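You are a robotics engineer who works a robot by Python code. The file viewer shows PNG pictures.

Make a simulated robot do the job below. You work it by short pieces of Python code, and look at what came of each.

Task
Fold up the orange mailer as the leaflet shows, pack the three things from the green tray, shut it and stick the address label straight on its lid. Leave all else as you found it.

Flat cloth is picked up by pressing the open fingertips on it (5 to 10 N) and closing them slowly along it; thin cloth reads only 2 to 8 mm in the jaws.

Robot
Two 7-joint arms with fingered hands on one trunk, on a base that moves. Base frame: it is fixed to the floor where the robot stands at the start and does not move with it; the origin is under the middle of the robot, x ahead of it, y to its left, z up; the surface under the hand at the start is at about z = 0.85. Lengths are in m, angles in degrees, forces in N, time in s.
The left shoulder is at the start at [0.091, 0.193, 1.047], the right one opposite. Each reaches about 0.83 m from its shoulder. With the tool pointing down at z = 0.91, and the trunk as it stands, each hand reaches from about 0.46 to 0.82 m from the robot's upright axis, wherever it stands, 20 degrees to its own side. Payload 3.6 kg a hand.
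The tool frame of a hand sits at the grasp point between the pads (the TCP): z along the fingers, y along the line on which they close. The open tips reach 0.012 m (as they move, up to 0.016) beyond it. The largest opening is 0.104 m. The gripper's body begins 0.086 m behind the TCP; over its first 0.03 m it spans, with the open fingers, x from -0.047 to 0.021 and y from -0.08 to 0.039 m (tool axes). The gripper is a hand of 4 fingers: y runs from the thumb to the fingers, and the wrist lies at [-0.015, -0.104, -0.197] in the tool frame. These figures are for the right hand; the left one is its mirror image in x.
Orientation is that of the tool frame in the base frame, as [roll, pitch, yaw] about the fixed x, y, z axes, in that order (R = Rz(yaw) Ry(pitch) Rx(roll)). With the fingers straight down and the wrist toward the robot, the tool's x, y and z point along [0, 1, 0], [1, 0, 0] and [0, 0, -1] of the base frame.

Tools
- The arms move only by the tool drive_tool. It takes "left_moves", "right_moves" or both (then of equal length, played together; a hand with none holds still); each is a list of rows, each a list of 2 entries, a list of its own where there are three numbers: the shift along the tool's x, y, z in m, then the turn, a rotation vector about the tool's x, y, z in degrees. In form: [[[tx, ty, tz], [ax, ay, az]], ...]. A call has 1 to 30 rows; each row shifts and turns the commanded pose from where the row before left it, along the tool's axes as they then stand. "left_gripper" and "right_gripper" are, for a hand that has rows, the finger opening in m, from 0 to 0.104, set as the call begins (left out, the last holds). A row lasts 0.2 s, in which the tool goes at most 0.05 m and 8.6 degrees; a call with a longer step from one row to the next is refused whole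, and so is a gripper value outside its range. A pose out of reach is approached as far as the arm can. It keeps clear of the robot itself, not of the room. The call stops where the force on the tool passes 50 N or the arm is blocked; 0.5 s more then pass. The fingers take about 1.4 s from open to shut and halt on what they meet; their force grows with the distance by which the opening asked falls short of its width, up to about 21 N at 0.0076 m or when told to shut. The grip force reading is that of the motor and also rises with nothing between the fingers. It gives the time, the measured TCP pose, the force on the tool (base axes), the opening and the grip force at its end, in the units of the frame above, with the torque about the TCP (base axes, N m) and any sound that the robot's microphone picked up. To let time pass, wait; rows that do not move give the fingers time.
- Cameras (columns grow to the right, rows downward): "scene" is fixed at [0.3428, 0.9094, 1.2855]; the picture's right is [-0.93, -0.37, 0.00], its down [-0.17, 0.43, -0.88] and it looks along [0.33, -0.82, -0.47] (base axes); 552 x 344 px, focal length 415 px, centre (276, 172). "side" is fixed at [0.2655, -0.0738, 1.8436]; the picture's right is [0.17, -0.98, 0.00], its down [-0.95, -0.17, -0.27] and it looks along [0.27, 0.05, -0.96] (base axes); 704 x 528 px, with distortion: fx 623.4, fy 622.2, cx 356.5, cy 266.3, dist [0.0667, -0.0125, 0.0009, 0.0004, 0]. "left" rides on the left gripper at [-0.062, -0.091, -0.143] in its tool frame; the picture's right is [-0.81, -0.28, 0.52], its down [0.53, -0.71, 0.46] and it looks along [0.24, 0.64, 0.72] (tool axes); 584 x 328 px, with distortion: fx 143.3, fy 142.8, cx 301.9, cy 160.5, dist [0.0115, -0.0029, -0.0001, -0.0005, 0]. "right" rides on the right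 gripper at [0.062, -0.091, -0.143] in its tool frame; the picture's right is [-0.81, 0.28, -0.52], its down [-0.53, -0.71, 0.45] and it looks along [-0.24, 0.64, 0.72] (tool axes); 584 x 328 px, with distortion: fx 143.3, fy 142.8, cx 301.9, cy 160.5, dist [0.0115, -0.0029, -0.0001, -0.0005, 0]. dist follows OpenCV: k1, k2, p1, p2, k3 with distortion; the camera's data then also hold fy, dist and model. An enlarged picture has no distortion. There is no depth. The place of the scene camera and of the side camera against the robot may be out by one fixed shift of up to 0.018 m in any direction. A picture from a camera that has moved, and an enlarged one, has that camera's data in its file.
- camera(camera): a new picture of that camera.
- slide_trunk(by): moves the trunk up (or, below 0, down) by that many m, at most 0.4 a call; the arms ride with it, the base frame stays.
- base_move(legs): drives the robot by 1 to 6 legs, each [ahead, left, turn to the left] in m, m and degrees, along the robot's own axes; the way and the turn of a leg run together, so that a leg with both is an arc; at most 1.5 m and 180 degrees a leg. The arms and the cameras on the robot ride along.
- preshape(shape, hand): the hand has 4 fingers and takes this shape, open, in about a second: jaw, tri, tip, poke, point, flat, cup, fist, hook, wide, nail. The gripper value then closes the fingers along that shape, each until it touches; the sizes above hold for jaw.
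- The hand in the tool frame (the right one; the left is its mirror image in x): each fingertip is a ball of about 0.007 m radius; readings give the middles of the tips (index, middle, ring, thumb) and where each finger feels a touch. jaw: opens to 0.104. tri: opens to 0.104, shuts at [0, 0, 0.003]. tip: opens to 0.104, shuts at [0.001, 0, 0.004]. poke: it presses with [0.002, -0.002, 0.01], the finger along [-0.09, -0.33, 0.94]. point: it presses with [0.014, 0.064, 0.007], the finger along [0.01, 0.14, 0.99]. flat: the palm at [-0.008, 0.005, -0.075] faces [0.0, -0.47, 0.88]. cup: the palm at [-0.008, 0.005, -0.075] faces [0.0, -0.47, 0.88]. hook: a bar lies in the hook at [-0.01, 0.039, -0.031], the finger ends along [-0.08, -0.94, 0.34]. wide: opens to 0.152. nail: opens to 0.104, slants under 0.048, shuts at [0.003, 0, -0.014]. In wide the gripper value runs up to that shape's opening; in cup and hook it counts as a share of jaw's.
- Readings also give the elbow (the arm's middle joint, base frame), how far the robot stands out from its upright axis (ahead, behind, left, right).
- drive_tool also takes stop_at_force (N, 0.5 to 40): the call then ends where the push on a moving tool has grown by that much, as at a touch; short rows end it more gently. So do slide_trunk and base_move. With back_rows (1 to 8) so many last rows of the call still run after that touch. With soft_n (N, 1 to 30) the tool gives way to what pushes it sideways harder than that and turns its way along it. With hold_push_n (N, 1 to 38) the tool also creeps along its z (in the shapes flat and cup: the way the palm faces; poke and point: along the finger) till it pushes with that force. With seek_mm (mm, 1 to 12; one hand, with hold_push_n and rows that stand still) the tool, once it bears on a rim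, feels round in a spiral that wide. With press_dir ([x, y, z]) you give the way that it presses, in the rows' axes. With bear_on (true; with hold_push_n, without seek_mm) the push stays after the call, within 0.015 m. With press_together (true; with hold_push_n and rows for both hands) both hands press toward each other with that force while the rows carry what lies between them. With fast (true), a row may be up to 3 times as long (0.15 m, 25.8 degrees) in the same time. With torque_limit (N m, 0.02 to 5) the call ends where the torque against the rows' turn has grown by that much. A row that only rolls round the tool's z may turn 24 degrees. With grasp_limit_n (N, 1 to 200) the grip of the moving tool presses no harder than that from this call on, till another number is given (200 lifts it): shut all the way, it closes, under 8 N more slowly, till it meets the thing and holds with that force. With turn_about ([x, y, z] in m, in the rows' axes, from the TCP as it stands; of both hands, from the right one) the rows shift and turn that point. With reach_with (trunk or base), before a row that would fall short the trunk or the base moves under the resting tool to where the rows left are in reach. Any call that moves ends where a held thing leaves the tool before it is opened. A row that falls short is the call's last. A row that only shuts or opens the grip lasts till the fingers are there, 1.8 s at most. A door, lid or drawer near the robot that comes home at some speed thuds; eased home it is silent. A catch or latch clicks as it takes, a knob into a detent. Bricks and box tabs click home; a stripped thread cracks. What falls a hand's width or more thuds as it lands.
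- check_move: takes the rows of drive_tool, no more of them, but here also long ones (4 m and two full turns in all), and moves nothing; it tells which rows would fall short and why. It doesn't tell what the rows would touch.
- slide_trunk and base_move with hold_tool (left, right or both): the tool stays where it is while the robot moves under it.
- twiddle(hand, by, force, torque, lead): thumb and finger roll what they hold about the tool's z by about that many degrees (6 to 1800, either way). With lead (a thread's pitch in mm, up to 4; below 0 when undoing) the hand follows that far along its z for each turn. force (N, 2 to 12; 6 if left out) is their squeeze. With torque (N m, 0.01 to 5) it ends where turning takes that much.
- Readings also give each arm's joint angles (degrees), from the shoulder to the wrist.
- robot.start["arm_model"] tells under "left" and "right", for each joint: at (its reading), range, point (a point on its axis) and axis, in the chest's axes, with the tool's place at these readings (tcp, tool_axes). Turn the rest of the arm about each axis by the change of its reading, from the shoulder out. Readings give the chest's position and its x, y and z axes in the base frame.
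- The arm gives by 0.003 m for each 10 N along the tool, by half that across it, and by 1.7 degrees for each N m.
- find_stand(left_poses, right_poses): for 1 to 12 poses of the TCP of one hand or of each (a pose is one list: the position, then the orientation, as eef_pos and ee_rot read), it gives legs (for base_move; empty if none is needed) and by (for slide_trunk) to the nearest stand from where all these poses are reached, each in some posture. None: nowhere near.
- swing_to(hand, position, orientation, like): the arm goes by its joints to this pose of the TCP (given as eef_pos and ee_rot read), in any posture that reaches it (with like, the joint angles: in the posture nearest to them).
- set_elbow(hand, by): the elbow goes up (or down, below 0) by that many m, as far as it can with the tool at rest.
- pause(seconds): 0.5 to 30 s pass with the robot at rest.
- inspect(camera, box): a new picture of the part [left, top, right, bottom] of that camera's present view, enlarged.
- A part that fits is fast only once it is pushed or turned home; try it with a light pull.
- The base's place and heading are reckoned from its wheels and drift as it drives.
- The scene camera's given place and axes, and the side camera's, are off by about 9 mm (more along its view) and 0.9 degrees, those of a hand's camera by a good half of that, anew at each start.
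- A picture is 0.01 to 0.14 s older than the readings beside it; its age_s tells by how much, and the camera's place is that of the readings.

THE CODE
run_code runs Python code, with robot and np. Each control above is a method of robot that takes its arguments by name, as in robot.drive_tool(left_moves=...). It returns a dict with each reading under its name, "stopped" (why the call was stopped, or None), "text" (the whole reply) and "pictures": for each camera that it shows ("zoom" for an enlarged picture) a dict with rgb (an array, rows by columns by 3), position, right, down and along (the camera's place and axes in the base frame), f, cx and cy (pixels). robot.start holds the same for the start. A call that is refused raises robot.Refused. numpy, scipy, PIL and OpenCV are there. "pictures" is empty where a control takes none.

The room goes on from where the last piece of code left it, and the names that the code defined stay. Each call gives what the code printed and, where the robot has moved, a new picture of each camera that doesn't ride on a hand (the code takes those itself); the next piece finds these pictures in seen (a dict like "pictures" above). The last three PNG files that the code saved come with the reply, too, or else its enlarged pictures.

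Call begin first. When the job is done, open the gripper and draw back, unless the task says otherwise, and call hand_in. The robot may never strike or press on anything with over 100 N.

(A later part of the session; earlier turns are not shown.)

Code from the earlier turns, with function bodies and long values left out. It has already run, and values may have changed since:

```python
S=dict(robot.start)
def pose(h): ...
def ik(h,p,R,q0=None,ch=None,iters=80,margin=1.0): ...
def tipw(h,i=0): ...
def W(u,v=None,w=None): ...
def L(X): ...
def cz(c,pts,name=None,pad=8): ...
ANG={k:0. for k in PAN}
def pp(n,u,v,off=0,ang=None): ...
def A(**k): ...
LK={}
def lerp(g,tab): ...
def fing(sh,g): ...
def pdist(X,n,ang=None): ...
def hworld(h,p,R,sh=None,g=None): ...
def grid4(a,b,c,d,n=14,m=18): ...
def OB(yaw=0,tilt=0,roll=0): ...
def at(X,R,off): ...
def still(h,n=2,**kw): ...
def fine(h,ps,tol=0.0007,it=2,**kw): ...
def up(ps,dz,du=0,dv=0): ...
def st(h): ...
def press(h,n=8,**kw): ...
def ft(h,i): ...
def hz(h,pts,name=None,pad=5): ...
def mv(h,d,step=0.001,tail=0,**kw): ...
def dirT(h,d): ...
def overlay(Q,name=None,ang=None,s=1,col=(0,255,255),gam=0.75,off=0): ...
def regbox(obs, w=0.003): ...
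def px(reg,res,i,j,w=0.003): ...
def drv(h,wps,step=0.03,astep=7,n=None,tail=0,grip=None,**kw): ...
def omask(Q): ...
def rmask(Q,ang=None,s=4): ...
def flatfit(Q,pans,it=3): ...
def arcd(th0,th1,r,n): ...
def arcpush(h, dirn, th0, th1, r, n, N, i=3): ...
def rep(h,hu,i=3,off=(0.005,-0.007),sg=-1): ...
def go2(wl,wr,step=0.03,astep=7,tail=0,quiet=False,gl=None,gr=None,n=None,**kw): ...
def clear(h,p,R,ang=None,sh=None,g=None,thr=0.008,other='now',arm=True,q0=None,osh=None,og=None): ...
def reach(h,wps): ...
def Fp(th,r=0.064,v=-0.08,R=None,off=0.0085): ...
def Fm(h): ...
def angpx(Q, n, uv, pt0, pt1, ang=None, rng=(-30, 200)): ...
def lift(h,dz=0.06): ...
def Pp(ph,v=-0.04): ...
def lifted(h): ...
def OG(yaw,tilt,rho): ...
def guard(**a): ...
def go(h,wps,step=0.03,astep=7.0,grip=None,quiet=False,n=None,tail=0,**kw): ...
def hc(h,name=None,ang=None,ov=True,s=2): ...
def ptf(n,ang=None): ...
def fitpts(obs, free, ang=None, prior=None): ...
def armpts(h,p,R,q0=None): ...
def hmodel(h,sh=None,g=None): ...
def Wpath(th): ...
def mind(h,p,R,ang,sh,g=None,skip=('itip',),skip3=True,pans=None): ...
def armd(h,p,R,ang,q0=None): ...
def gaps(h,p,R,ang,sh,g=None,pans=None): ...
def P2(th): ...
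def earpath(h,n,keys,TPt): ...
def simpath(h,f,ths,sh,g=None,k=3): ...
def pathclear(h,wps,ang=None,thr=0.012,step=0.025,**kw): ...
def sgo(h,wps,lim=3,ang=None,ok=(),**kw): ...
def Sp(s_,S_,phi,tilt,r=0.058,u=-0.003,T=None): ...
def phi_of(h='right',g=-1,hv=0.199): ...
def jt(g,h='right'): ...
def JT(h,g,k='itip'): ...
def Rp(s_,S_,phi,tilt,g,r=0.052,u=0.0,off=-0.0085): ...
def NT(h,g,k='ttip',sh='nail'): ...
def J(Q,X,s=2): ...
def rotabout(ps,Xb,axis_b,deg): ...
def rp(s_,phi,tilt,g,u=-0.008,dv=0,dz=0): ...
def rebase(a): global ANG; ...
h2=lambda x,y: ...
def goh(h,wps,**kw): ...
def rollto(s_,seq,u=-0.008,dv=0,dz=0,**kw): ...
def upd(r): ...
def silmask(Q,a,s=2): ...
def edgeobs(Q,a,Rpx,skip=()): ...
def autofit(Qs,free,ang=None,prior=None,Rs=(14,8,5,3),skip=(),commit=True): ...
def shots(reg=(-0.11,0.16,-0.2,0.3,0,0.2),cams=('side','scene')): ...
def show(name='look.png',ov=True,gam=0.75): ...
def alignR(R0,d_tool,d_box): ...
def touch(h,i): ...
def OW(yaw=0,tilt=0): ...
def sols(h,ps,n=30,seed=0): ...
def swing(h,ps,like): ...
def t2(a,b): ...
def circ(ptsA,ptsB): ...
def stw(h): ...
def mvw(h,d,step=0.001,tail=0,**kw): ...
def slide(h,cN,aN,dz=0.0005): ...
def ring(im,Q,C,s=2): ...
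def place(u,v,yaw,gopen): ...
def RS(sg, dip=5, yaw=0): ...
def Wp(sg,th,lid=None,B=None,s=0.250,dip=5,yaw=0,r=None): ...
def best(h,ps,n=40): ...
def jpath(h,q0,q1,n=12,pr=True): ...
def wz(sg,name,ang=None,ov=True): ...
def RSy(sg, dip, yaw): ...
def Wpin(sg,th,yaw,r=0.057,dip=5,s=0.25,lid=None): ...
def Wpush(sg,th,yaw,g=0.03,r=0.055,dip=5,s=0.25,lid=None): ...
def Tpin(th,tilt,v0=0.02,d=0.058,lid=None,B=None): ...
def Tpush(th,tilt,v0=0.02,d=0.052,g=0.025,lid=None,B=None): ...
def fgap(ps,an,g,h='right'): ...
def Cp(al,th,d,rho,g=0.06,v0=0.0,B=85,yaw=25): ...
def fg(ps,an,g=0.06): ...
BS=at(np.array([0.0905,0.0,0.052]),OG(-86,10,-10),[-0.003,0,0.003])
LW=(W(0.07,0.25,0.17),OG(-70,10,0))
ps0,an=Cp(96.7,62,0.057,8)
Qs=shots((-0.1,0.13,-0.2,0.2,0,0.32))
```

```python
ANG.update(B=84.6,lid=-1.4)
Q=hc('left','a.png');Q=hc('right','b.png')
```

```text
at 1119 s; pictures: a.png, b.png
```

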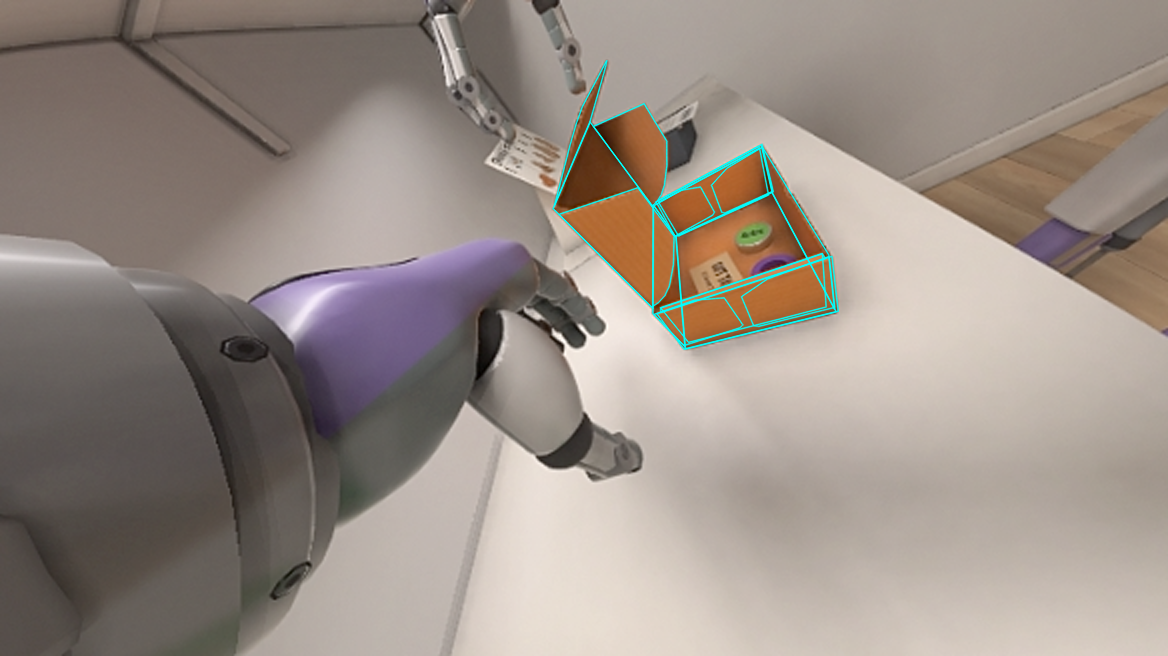

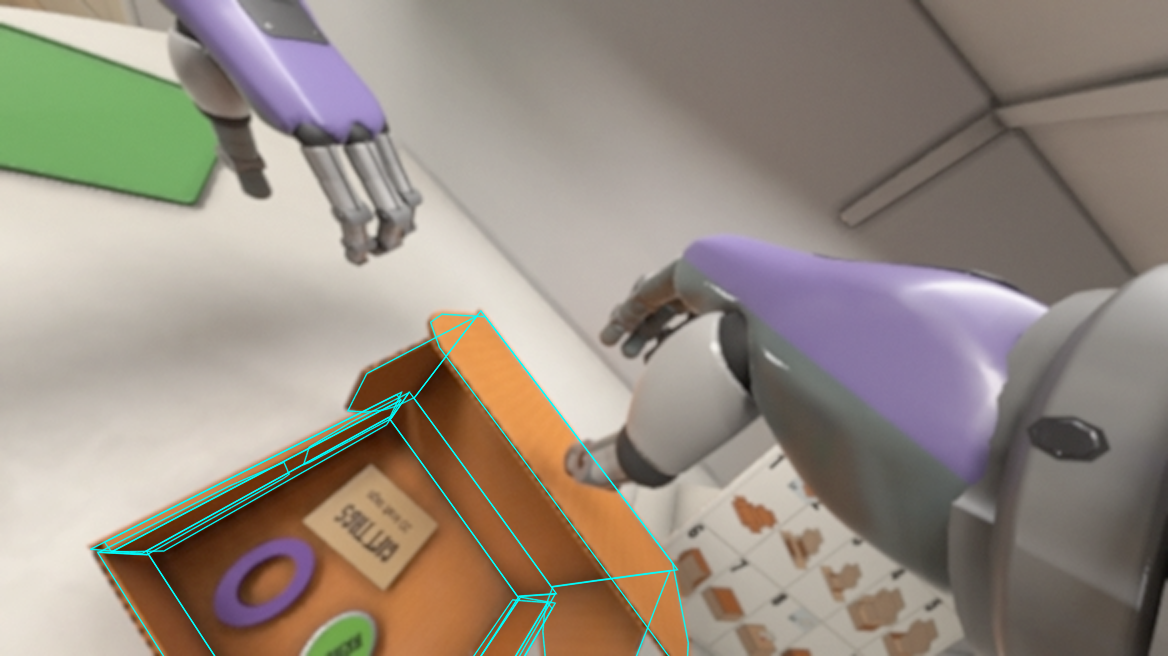

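```python
def lz(name,an=None,reg=(-0.11,0.12,-0.125,0.125,0,0.26),ov=True,h='left',s=1.5):
    Q=hz(h,[W(u,v,w) for u in reg[:2] for v in reg[2:4] for w in reg[4:]]);LK[h]=Q
    overlay(Q,name,ang=an,s=s,col=(0,255,255) if ov else None);return Q
for c in [(96.7,62,0.057,8),(88,67,0.056,10),(78,73,0.055,12),(70,74,0.054,14),(64,74,0.053,16),(58,75,0.052,17)]:
    ps,an=Cp(*c)
    drv('right',[ps],step=0.004,astep=2,tail=2);print('   ',c,np.round(L(ps[0])*1000,1),S.get('right_mean force'))
    if S['stopped'] or np.linalg.norm(S['right_wrist_force'])>7:break
Q=lz('a.png',an,reg=(-0.11,0.12,-0.125,0.125,0,0.22))
```

```text
right t1120 tcp [ 90.7  14.9 271.1] idx [121.2, 36.6, 271.5] mid [129.4, 21.0, 272.4] th [57.8, -1.5, 263.5] F [0.4 0.  0.1] w 0.0608 touch None elb [0.3863, -0.0775, 1.1962]  
    (96.7, 62, 0.057, 8) [ 90.8  15.6 270.9] [-0.23, -0.03, 0.43]
right t1123 tcp [ 60.3  15.4 261.9] idx [90.8, 37.0, 263.2] mid [99.0, 21.5, 264.4] th [27.7, -1.0, 253.3] F [0.1 0.6 1.2] w 0.0609 touch [None, None, None, [0.0036, -0.043, 0.0119]] elb [0.3854, -0.083, 1.1876]  
    (88, 67, 0.056, 10) [ 60.7  15.6 261.5] [0.38, 0.1, 1.16]
right t1125 tcp [ 30.1  14.8 245. ] idx [60.6, 36.4, 247.6] mid [68.7, 20.9, 249.1] th [-3.6, -0.9, 234.2] F [ 0.1 -0.8  1.7] w 0.0598 touch [None, None, None, [0.003, -0.0411, 0.0112]] elb [0.3821, -0.0905, 1.1773]  
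    (78, 73, 0.055, 12) [ 29.8  15.6 244.7] [0.63, -0.51, 1.58]
right t1127 tcp [  9.7  16.4 231.5] idx [40.0, 37.9, 235.2] mid [48.1, 22.4, 236.7] th [-22.7, 1.1, 219.8] F [ 0.6 -0.4  2. ] w 0.0638 touch [None, None, None, [0.0041, -0.0437, 0.0122]] elb [0.3816, -0.0926, 1.1741]  
    (70, 74, 0.054, 14) [  9.   15.6 231.5] [-0.02, 0.21, 2.02]
right t1129 tcp [ -4.5  15.9 220.4] idx [25.6, 37.5, 225.0] mid [33.6, 21.9, 227.1] th [-36.5, 0.4, 207.7] F [-0.4 -0.5  2.2] w 0.0628 touch [None, None, None, [0.0043, -0.0423, 0.0126]] elb [0.3822, -0.0941, 1.1685]  
    (64, 74, 0.053, 16) [ -5.   15.6 221. ] [0.07, -0.51, 2.25]
right t1131 tcp [-18.4  16.3 208.4] idx [11.7, 37.9, 213.6] mid [19.7, 22.3, 215.7] th [-50.6, 0.3, 195.8] F [ 0.1 -0.4  2.2] w 0.0618 touch [None, None, None, [-0.0007, -0.0419, 0.0111]] elb [0.3863, -0.0921, 1.1588]  
    (58, 75, 0.052, 17) [-17.4  15.6 207.7] [0.1, -0.21, 2.22]
at 1131 s; pictures: scene, side, a.png
```

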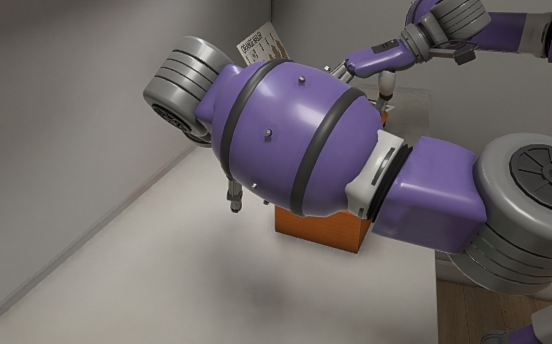

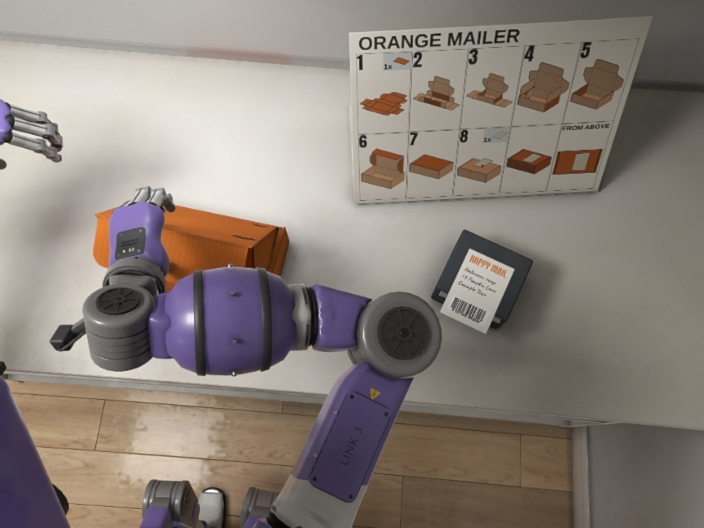

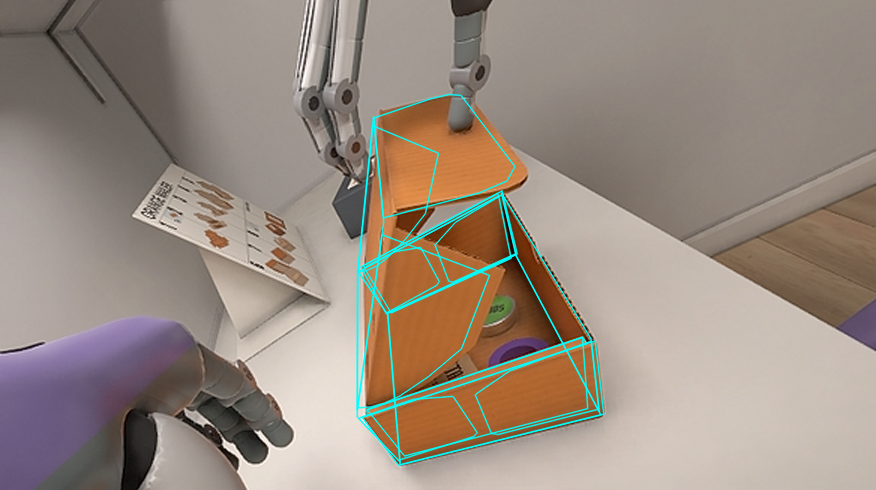

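```python
Qs=cz('side',[W(u,v,w) for u in(-0.1,0.11) for v in(-0.14,0.14) for w in(0,0.22)])
a=autofit([LK['left'],Qs],['du','dv','yaw','B','lid','tuck'],ang=A(B=89,lid=33,tuck=73),commit=False)
overlay(LK['left'],'a.png',ang=a,s=1.5)
R,t=ptf('tuck',a);print(np.round((L(tipw('right',3))-t)@R*1000,1))
Q=cz('side',[W(u,v,w) for u in(0.0,0.1) for v in(-0.135,-0.08) for w in(0.05,0.15)]);overlay(Q,'b.png',col=None)
```

```text
fit {'du': -0.0001, 'dv': 0.001, 'yaw': -0.1, 'B': 91.8, 'lid': 29.7, 'tuck': 82.3} n 263 med 0.33
[345.5  -0.7 -11.9]
at 1131 s; pictures: a.png, b.png
```

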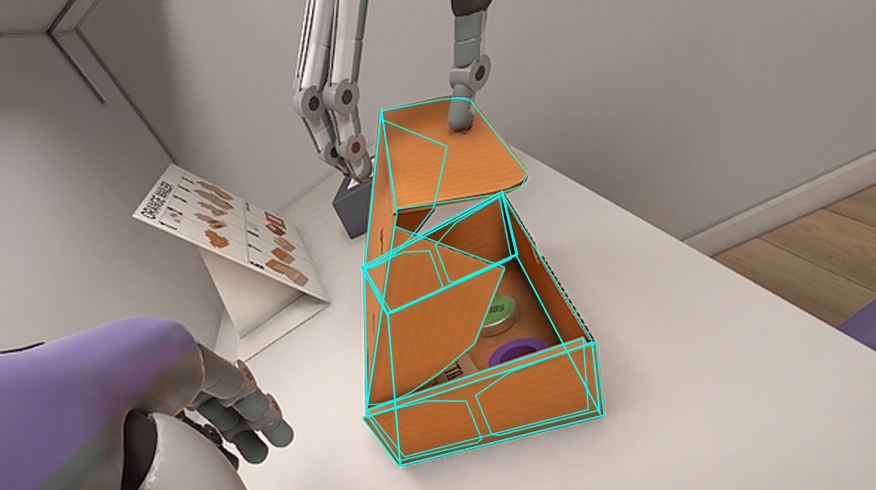

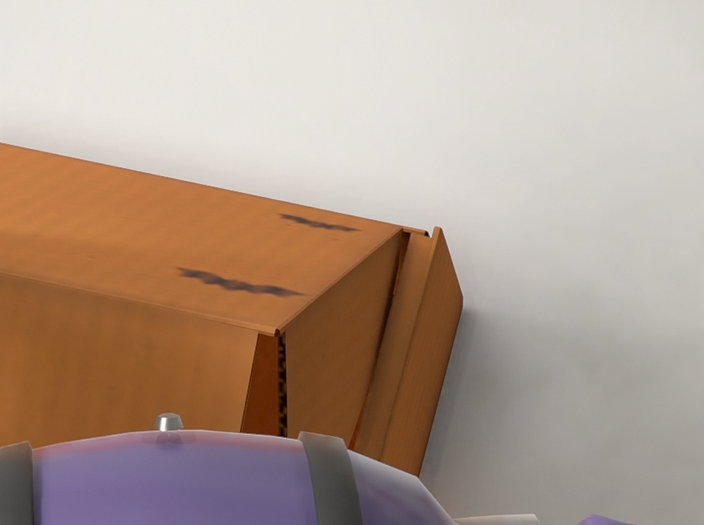

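```python
for c in [(52,79,0.046,19),(45,79,0.045,22),(36,79,0.044,26)]:
    ps,an=Cp(*c,B=91.5)
    drv('right',[ps],step=0.004,astep=2,tail=3);print('   ',c,np.round(L(ps[0])*1000,1),S.get('right_mean force'))
    if S['stopped'] or np.linalg.norm(S['right_wrist_force'])>7:break
Q=lz('a.png',an,reg=(-0.12,0.1,-0.125,0.125,0,0.18))
Qs=cz('side',[W(u,v,w) for u in(-0.1,0.11) for v in(-0.14,0.14) for w in(0,0.22)])
a=autofit([LK['left'],Qs],['du','dv','yaw','B','lid','tuck'],ang=an,commit=False)
overlay(LK['left'],'a.png',ang=a,s=1.5)
R,t=ptf('tuck',a);print(np.round((L(tipw('right',3))-t)@R*1000,1))
R,t=ptf('lid',a);print(np.round((L(tipw('right',0))-t)@R*1000,1))
Q=hc('right','b.png',ang=a)
```

```text
right t1132 tcp [-31.2  15.3 192.6] idx [-1.4, 37.0, 198.9] mid [6.5, 21.4, 201.4] th [-62.7, 0.0, 178.8] F [-0.9  0.9  0.7] w 0.0615 touch [None, None, None, [-0.0033, -0.0414, 0.0109]] elb [0.3814, -0.0891, 1.1475]  
    (52, 79, 0.046, 19) [-31.7  15.6 193.9] [-0.59, 0.72, 1.86]
right t1134 tcp [-44.5  15.  181. ] idx [-15.1, 36.7, 188.8] mid [-7.2, 21.2, 191.5] th [-75.9, -2.0, 165.8] F [-0.6 -0.7  1.3] w 0.0616 touch [None, None, None, [-0.0064, -0.042, 0.0118]] elb [0.3829, -0.0873, 1.145]  
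    (45, 79, 0.045, 22) [-43.3  15.6 178.6] [-0.51, 0.04, 1.87]
right t1137 tcp [-56.   16.3 156.4] idx [-26.0, 37.7, 167.1] mid [-19.5, 22.3, 169.6] th [-85.9, 0.7, 138.7] F [-1.1 -0.7  1.2] w 0.059 touch [[0.0082, 0.0319, 0.0064], None, None, [-0.005, -0.0407, 0.011]] elb [0.3832, -0.077, 1.1233]  
    (36, 79, 0.044, 26) [-55.6  15.6 157.2] [-1.36, -0.76, 1.83]
fit {'du': 0.0006, 'dv': 0.0014, 'yaw': -0.2, 'B': 91.6, 'lid': 50.7, 'tuck': 83.3} n 280 med 0.35
[349.9  -0.7 -10.5]
[286.1  36.5 -10.6]
at 1137 s; pictures: scene, side, a.png, b.png
```

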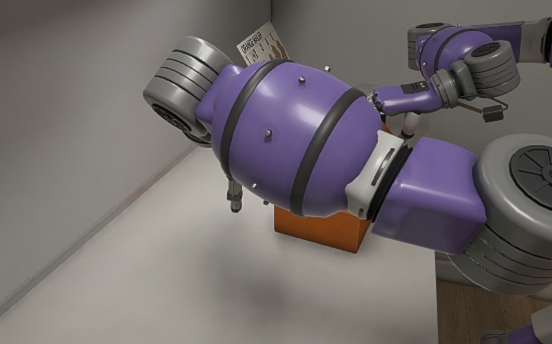

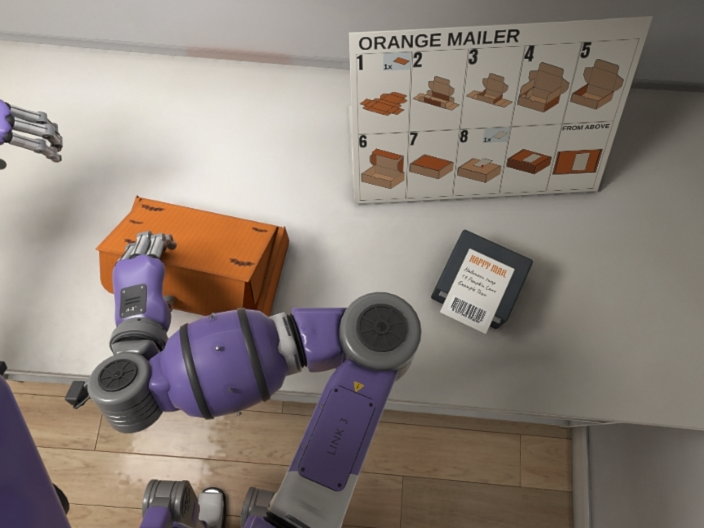

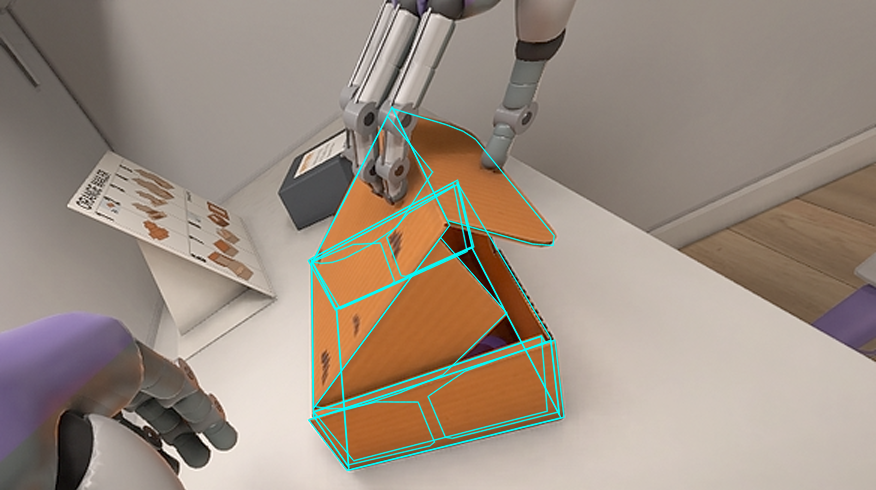

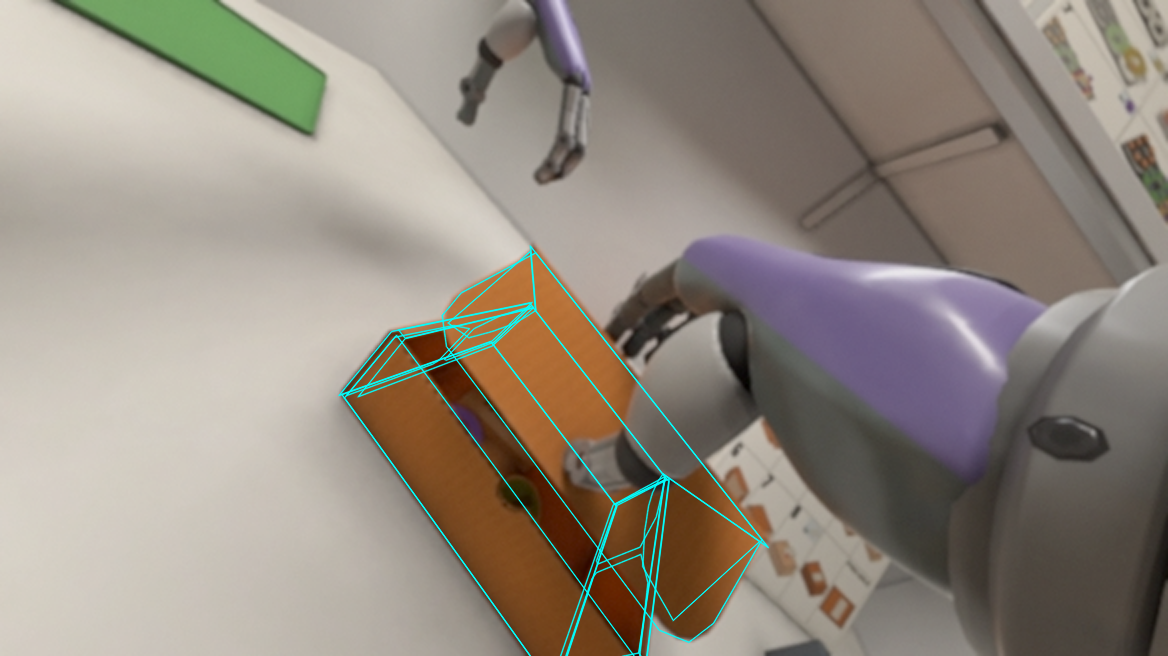

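```python
a['dv']=0.0005;rebase(a)
BS=at(np.array([0.0855,0.0,0.035]),OG(-86,10,-10),[-0.003,0,0.003])
wl=[(W(0.115,0.19,0.13),OG(-70,10,-3)),(W(0.115,0.09,0.09),OG(-80,10,-5)),(W(0.103,0.0,0.05),OG(-86,10,-8)),up(BS,0,du=0.006)]
sgo('left',wl,lim=2,step=0.02)
fine('left',up(BS,0,du=0.005));st('left');print(S['left_joint angles'])
r=mv('left',[-0.005,0,0],step=0.001,tail=2)
st('right')
Qs=cz('side',[W(u,v,w) for u in(-0.12,0.14) for v in(-0.14,0.14) for w in(0,0.2)]);overlay(Qs,'a.png')
Q=hc('left','b.png')
```

```text
{'c': array([0.4973, 0.2217, 0.85  ]), 'a': -2.5728036255038313} {'base': 0.0, 'F': 89.6, 'B': 91.6, 'lid': 50.7, 'tuck': 83.3, 'eFL': 90.0, 'eBL': 90.0, 'SL': 90.0, 'TL': 90.0, 'IL': 90.0, 'wL': 92.2, 'eFR': 90.0, 'eBR': 90.0, 'SR': 90.0, 'TR': 90.0, 'IR': 90.0, 'wR': 84.0, 'pitch': 0.0}
path left {'B:ttip': 6.0}
left t1141 tcp [91.4  0.2 37.6] idx [89.0, -42.1, 41.9] mid [105.7, -40.8, 38.8] th [86.8, 42.2, 27.6] F [ 0.2 -0.1 -0.4] w 0.0706 touch None elb [0.3554, 0.4269, 1.0911]  
left t1142 tcp [94.3  0.1 38.3] idx [92.2, -42.2, 42.4] mid [108.8, -40.8, 39.1] th [89.4, 42.1, 28.6] F [-0.2  1.1  0.4] w 0.0706 touch None elb [0.3544, 0.4223, 1.0899]  
[99.2, 7.5, -65.2, 33.3, 108.8, -80.1, -71.1]
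left t1144 tcp [89.   0.2 38.4] idx [86.8, -42.1, 42.4] mid [103.4, -40.8, 39.1] th [84.8, 41.9, 29.0] F [ 1.6 -0.  -1.1] w 0.0667 touch [None, None, None, [-0.0046, -0.0435, 0.0033]] elb [0.353, 0.4307, 1.086]  
right t1144 tcp [-56.5  15.9 156.3] idx [-30.8, 34.7, 164.2] mid [-26.0, 18.7, 166.9] th [-83.9, 1.2, 139.9] F [-1.9  0.2  1.3] w 0.0498 touch [[0.0081, 0.0252, 0.0069], None, None, [-0.0055, -0.0376, 0.0109]] elb [0.3845, -0.0804, 1.1232]
at 1144 s; pictures: scene, side, a.png, b.png
```

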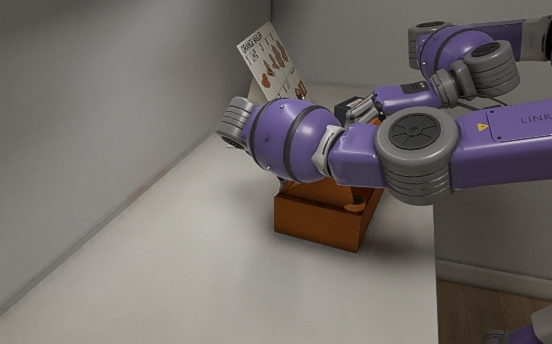

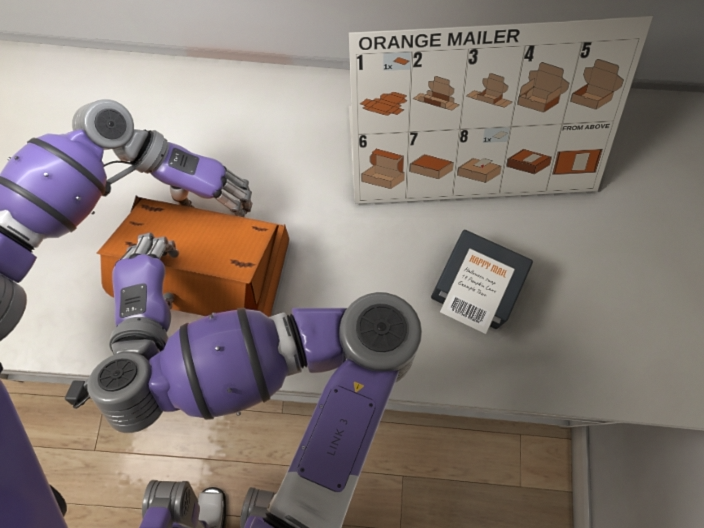

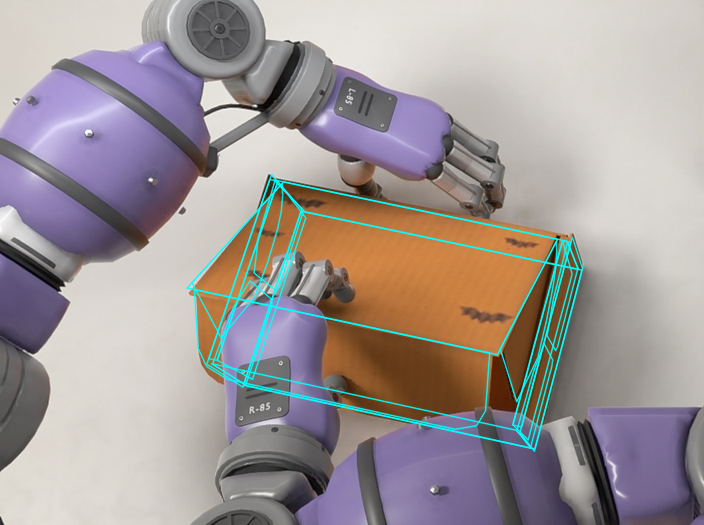

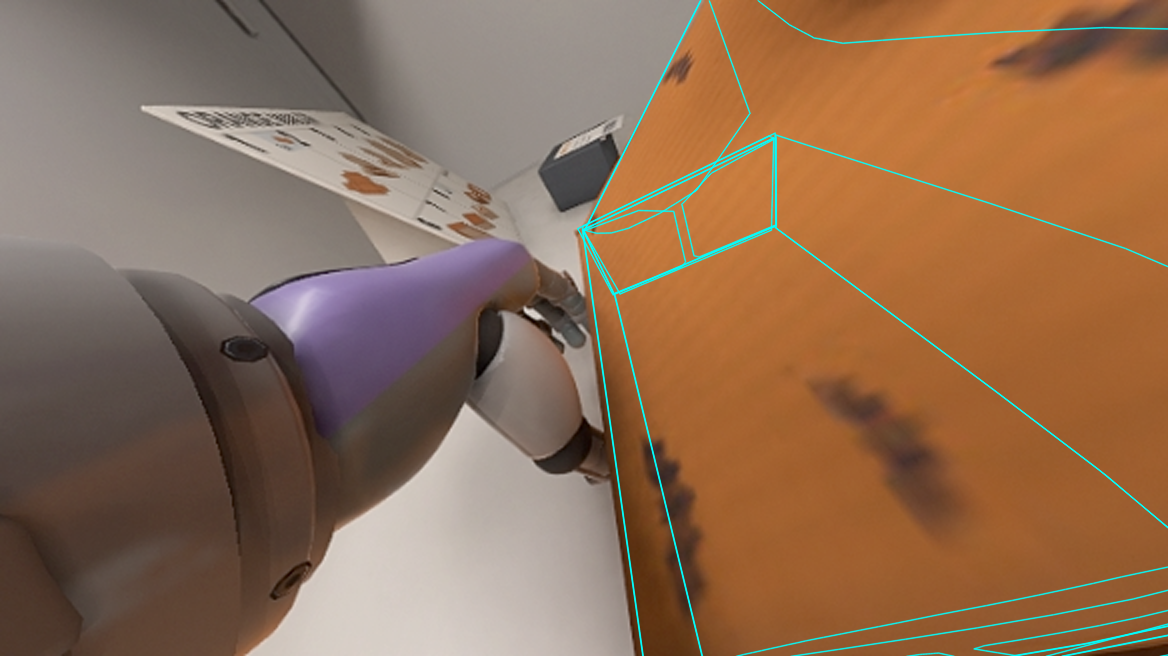

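```python
r=upd(robot.pause(seconds=1.0));st('right');print(S['right_grip_force'],S['right_fingertips'],S.get('right_mean force'))
def fit3(an,free=('du','dv','yaw','F','B','lid','tuck'),commit=False,pic=True):
    reg=[W(u,v,w) for u in(-0.12,0.11) for v in(-0.14,0.14) for w in(0,0.18)]
    Qs=cz('side',reg);Qc=cz('scene',reg);Qr=hz('right',reg)
    LK.update(side=Qs,scene=Qc,right=Qr)
    a=autofit([Qs,Qc,Qr],list(free),ang=an,commit=commit)
    if pic:
        aa=None if commit else a
        overlay(Qc,'a.png',ang=aa,s=1.5);overlay(Qr,'b.png',ang=aa,s=1.5)
    for n,i in(('tuck',3),('lid',0),('lid',1)):
        R,t=ptf(n,None if commit else a);print(n,i,np.round((L(tipw('right',i))-t)@R*1000,1))
    aa=None if commit else a
    print('tip',np.round(pp('tuck',0.3685,0,-0.0014,aa)*1000,1),'wall',np.round(pp('F',-0.1511,0,0.0014,aa)*1000,1))
    return a
a=fit3(A())
```

```text
right t1145 tcp [-56.3  15.9 156.3] idx [-27.3, 36.9, 165.8] mid [-19.9, 21.5, 168.9] th [-85.6, 0.2, 138.6] F [-0.2  1.4  1. ] w 0.0609 touch [None, None, None, [-0.004, -0.0404, 0.0103]] elb [0.3845, -0.0804, 1.1232]  
0.0 [[0.0063, 0.0363, 0.0042], [-0.0111, 0.037, 0.0047], [-0.0263, 0.0371, 0.0013], [0.0002, -0.0375, 0.003]] [-1.3, 0.25, 1.37]
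fit {'du': -0.0001, 'dv': -0.0023, 'yaw': 1.4, 'F': 90.3, 'B': 91.0, 'lid': 54.3, 'tuck': 79.6} n 183 med 0.31
tuck 3 [342.    2.8 -10.8]
lid 0 [284.9  38.  -16.5]
lid 1 [280.8  22.4 -23. ]
tip [-97.6  -2.9 113.3] wall [-74.6  -2.3  76.4]
at 1145 s; pictures: scene, side, a.png, b.png
```

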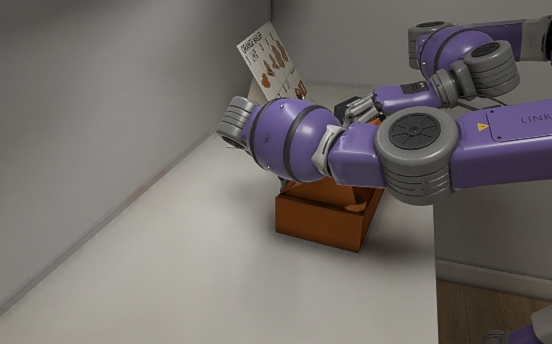

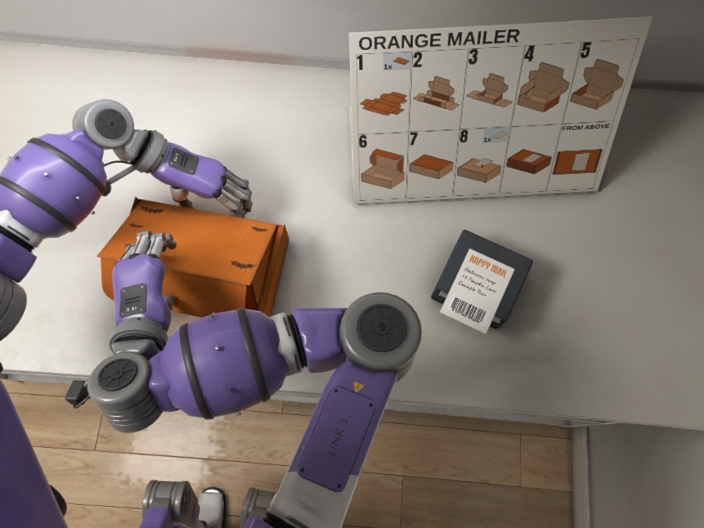

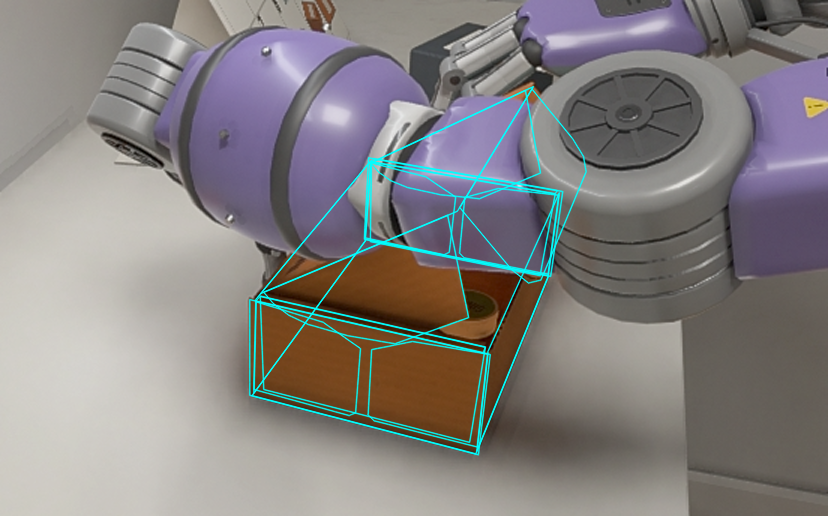

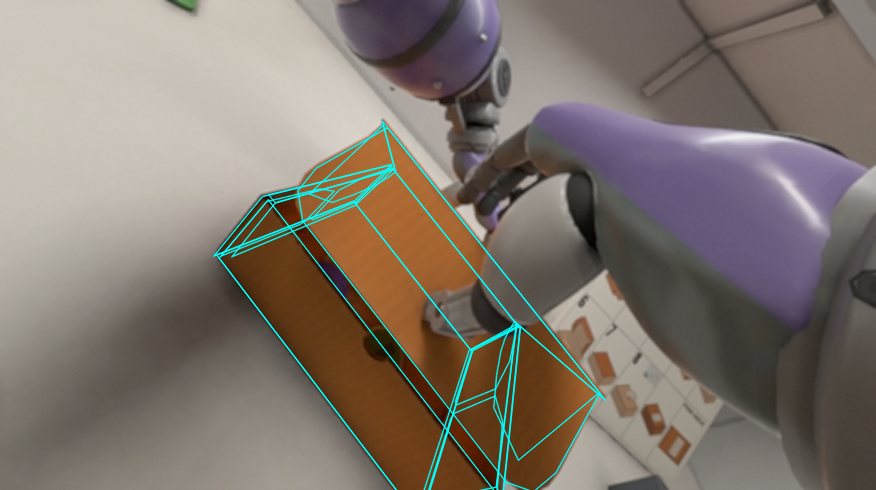

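```python
a['F']=89.7;a['dv']=-0.001;rebase(a)
def Cp(al,th,d,rho,g=0.06,v0=0.002,B=91,yaw=25,off=0.0100):
    a=A(B=B,lid=180-al-B,tuck=th)
    return at(pp('tuck',0.2999+d,v0,-off,a),OG(yaw,0,rho),[0,-(0.007+g/2),0.003]),a
print(np.round(L(Cp(34.7,80,0.042,26)[0][0])*1000,1),np.round(L(pose('right')[0])*1000,1))
for c in [(33,90,0.041,28),(32,99,0.040,29)]:
    ps,an=Cp(*c);print(fg(ps,an))
    drv('right',[ps],step=0.002,astep=1.5,tail=3);print('   ',c,np.round(L(ps[0])*1000,1),S.get('right_mean force'),S['left_wrist_force'],S['left_touch'])
    if S['stopped'] or np.linalg.norm(S['right_wrist_force'])>10:break
a=fit3(an)
```

```text
{'c': array([0.4972, 0.2226, 0.85  ]), 'a': -1.1428649890017109} {'base': 0.0, 'F': 89.7, 'B': 91.0, 'lid': 54.3, 'tuck': 79.6, 'eFL': 90.0, 'eBL': 90.0, 'SL': 90.0, 'TL': 90.0, 'IL': 90.0, 'wL': 92.2, 'eFR': 90.0, 'eBR': 90.0, 'SR': 90.0, 'TR': 90.0, 'IR': 90.0, 'wR': 84.0, 'pitch': 0.0}
[-55.6  17.6 155.5] [-55.7  16.4 156.3]
{'ttip': 2.4}
right t1148 tcp [-51.6  17.3 146.1] idx [-22.9, 38.3, 156.4] mid [-15.6, 22.8, 159.8] th [-80.4, 1.6, 127.6] F [-2.7 -1.2  1.6] w 0.0617 touch [None, None, None, [-0.0043, -0.0398, 0.01]] elb [0.3803, -0.0816, 1.1192]  
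    (33, 90, 0.041, 28) [-52.8  17.6 146.7] [-2.62, -0.52, 1.51] [1.6, 0.3, 0.8] [None, None, None, [-0.0058, -0.0435, 0.0059]]
{'ttip': 2.4}
right t1149 tcp [-48.6  16.5 140.5] idx [-20.2, 37.5, 151.6] mid [-13.0, 22.1, 155.1] th [-76.8, 0.9, 121.1] F [-1.9 -1.6  2. ] w 0.0605 touch [None, None, None, [-0.0033, -0.0378, 0.01]] elb [0.3746, -0.084, 1.1142]  
    (32, 99, 0.04, 29) [-48.6  17.6 141. ] [-2.81, -0.91, 1.51] [2.7, -0.2, 0.0] [None, None, None, [-0.0061, -0.0435, 0.0039]]
fit {'du': 0.0006, 'dv': -0.0014, 'yaw': -0.0, 'F': 84.3, 'B': 90.5, 'lid': 58.2, 'tuck': 96.4} n 211 med 0.4
tuck 3 [339.9   2.2  -9.4]
lid 0 [272.2  38.9 -14.7]
lid 1 [267.8  23.4 -21.4]
tip [-81.6  -1.3  91.7] wall [-81.6  -1.3  76.2]
at 1149 s; pictures: scene, side, a.png, b.png
```

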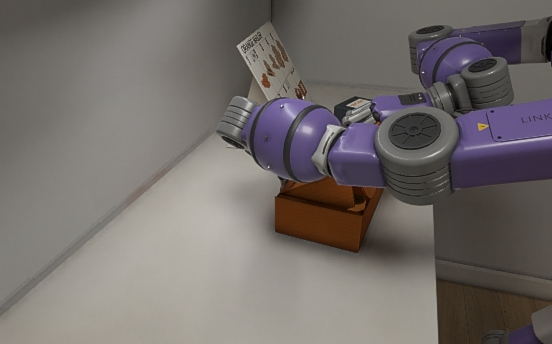

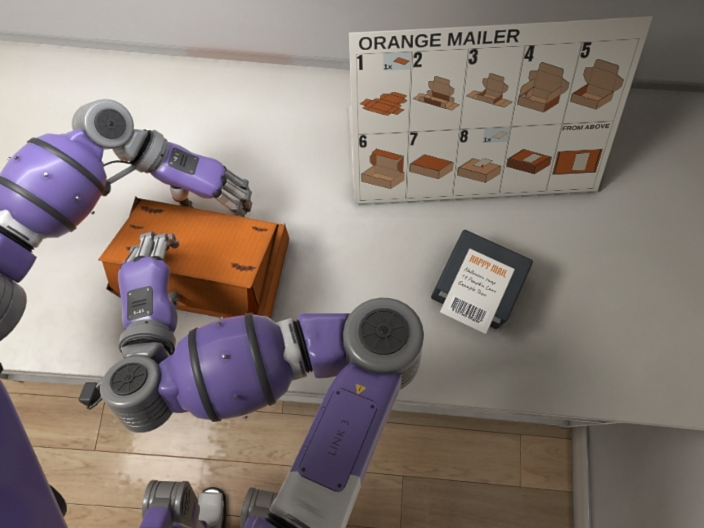

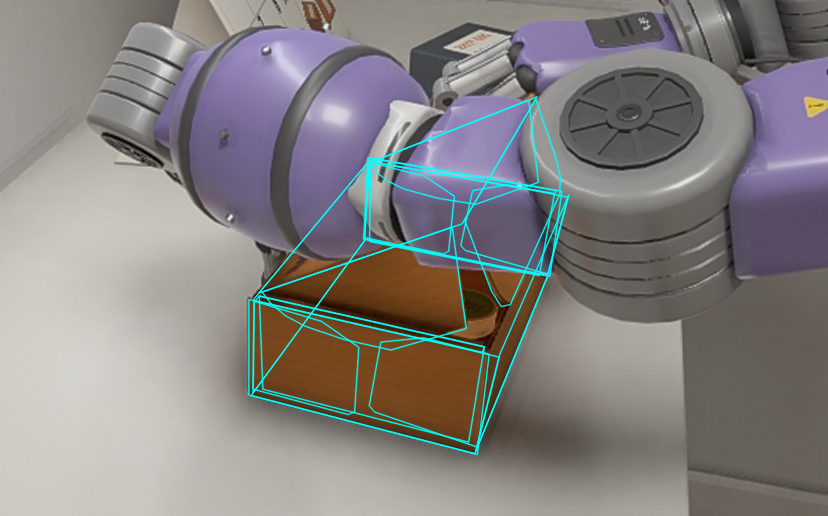

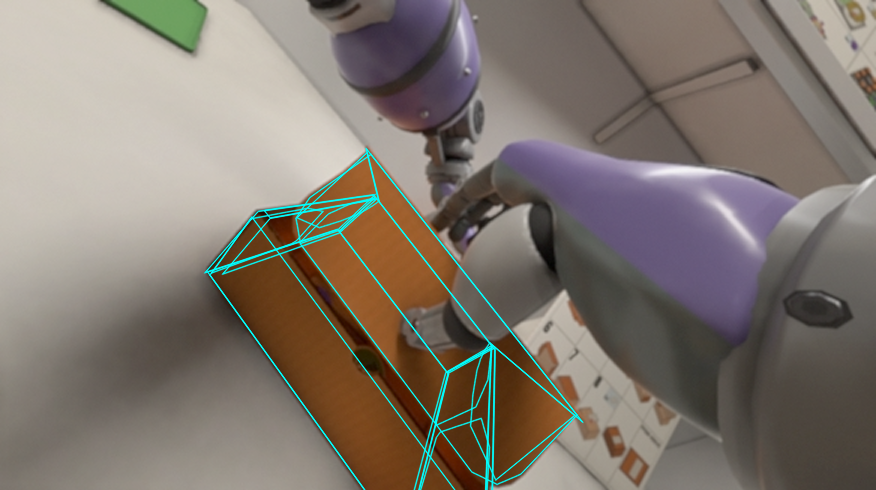

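```python
c=(29.5,107.5,0.039,31)
ps,an=Cp(*c,B=90.5);print(fg(ps,an))
drv('right',[ps],step=0.002,astep=1.5,tail=3);print('   ',c,np.round(L(ps[0])*1000,1),S.get('right_mean force'),S['left_wrist_force'],S['left_touch'])
a=fit3(A(B=90.5,lid=60,tuck=105),free=('du','dv','yaw','B','lid','tuck'),pic=False)
Q=hz('right',[W(u,v,w) for u in(-0.085,-0.06) for v in(-0.03,0.125) for w in(0.06,0.11)]);overlay(Q,'a.png',col=None,s=1.5,gam=0.6);overlay(Q,'b.png',ang=a,s=1.5)
Q=cz('scene',[W(u,v,w) for u in(-0.1,-0.03) for v in(0.0,0.125) for w in(0.05,0.11)]);overlay(Q,'c.png',col=None,s=1.5,gam=0.5)
```

```text
{'ttip': 2.4}
right t1151 tcp [-45.4  16.8 134. ] idx [-17.3, 37.8, 146.0] mid [-10.2, 22.3, 149.6] th [-73.2, 0.4, 114.3] F [-4.2 -0.1  2.1] w 0.0608 touch [None, None, None, [-0.0028, -0.0355, 0.0082]] elb [0.3762, -0.0829, 1.1109]  
    (29.5, 107.5, 0.039, 31) [-45.   17.6 133.2] [-3.32, -0.71, 1.86] [2.5, -0.3, -1.1] [None, None, None, [-0.0051, -0.043, 0.0042]]
fit {'du': 0.0012, 'dv': -0.0017, 'yaw': 0.1, 'B': 91.1, 'lid': 59.7, 'tuck': 98.8} n 209 med 0.33
tuck 3 [339.    2.1  -5.8]
lid 0 [266.3  39.4 -15.4]
lid 1 [261.9  23.9 -22.1]
tip [-79.4  -1.7  85.1] wall [-73.9  -1.7  76.4]
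at 1151 s; pictures: scene, side, a.png, b.png, c.png
```

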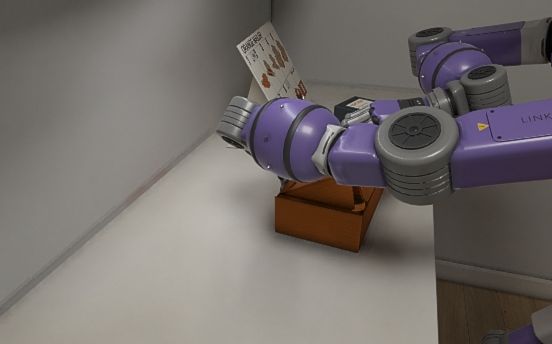

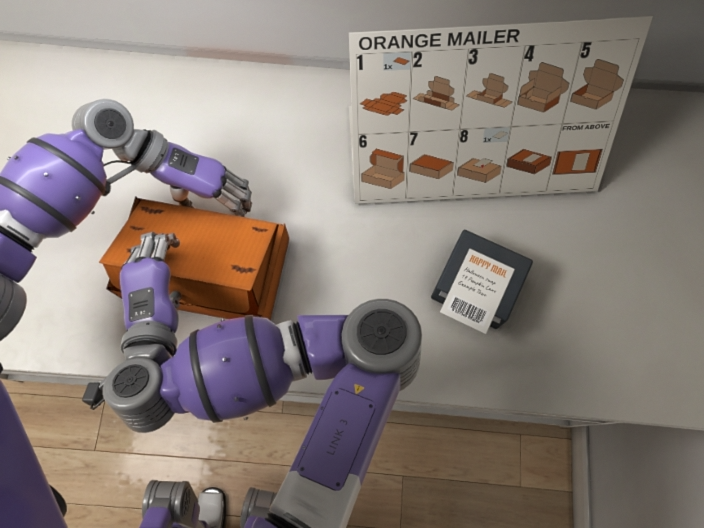

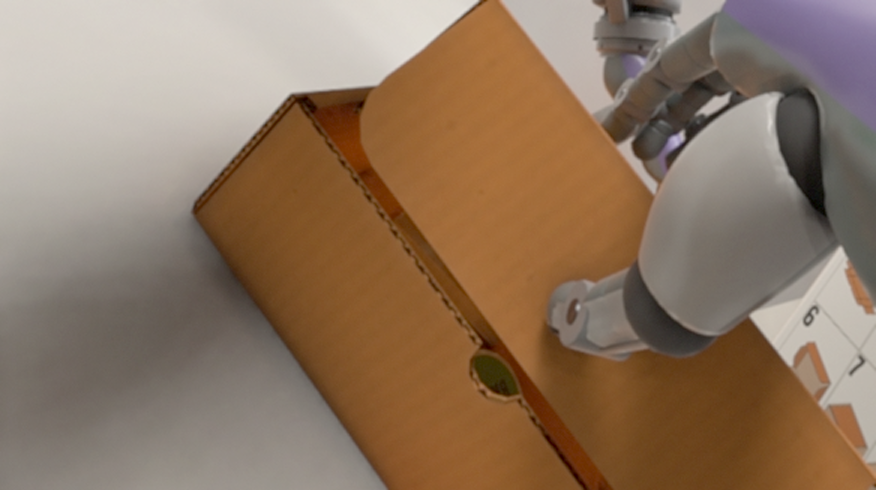

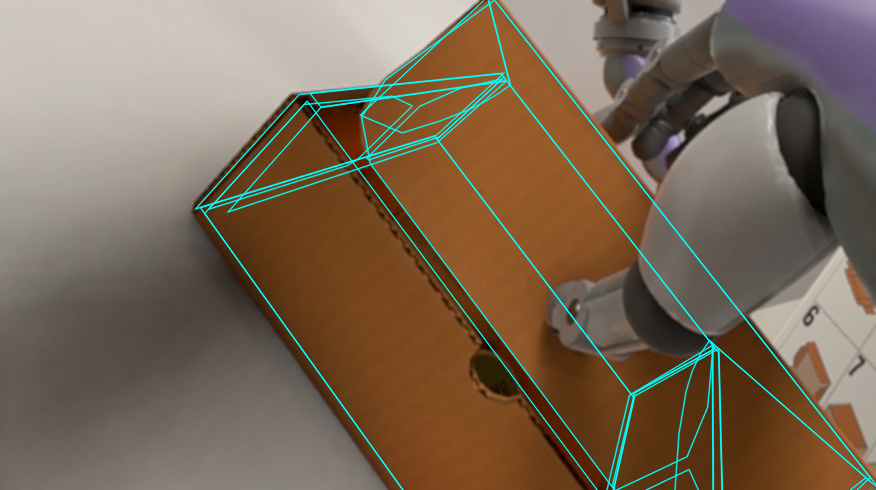

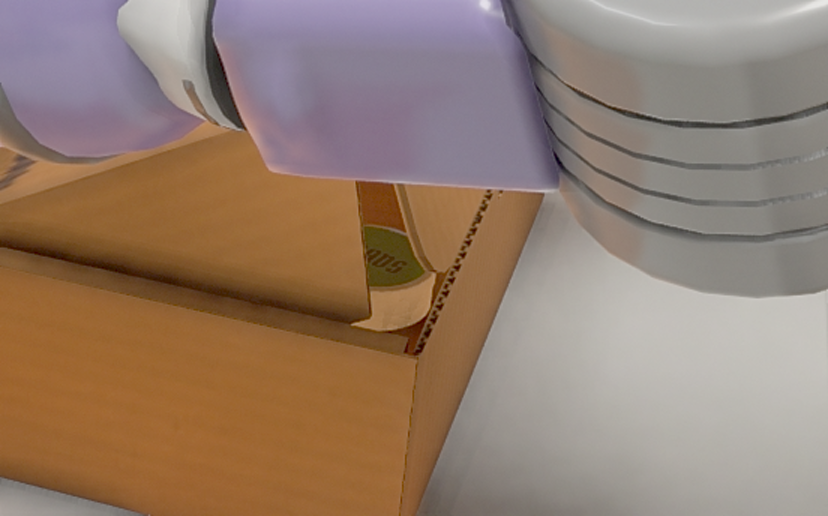

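```python
Qc=cz('scene',[W(u,v,w) for u in(-0.09,-0.055) for v in(0.04,0.12) for w in(0.07,0.1)],pad=2);overlay(Qc,'a.png',col=None,s=2,gam=0.45)
Qr=hz('right',[W(u,v,w) for u in(-0.08,-0.07) for v in(0.02,0.07) for w in(0.07,0.095)],pad=8);overlay(Qr,'b.png',col=None,s=2,gam=0.6)
Qs=cz('side',[W(u,v,w) for u in(-0.09,-0.05) for v in(-0.125,-0.06) for w in(0.07,0.15)],pad=2);overlay(Qs,'c.png',col=None,s=1.5,gam=0.6)
for Q in(Qc,Qr,Qs):print(np.round(L(Q['position'])*1000),Q['f'])
```

```text
[-173.  692.  458.] 3039.2
[-198.   39.  196.] 652.0
[-233. -300. 1009.] 6541.7
at 1151 s; pictures: a.png, b.png, c.png
```

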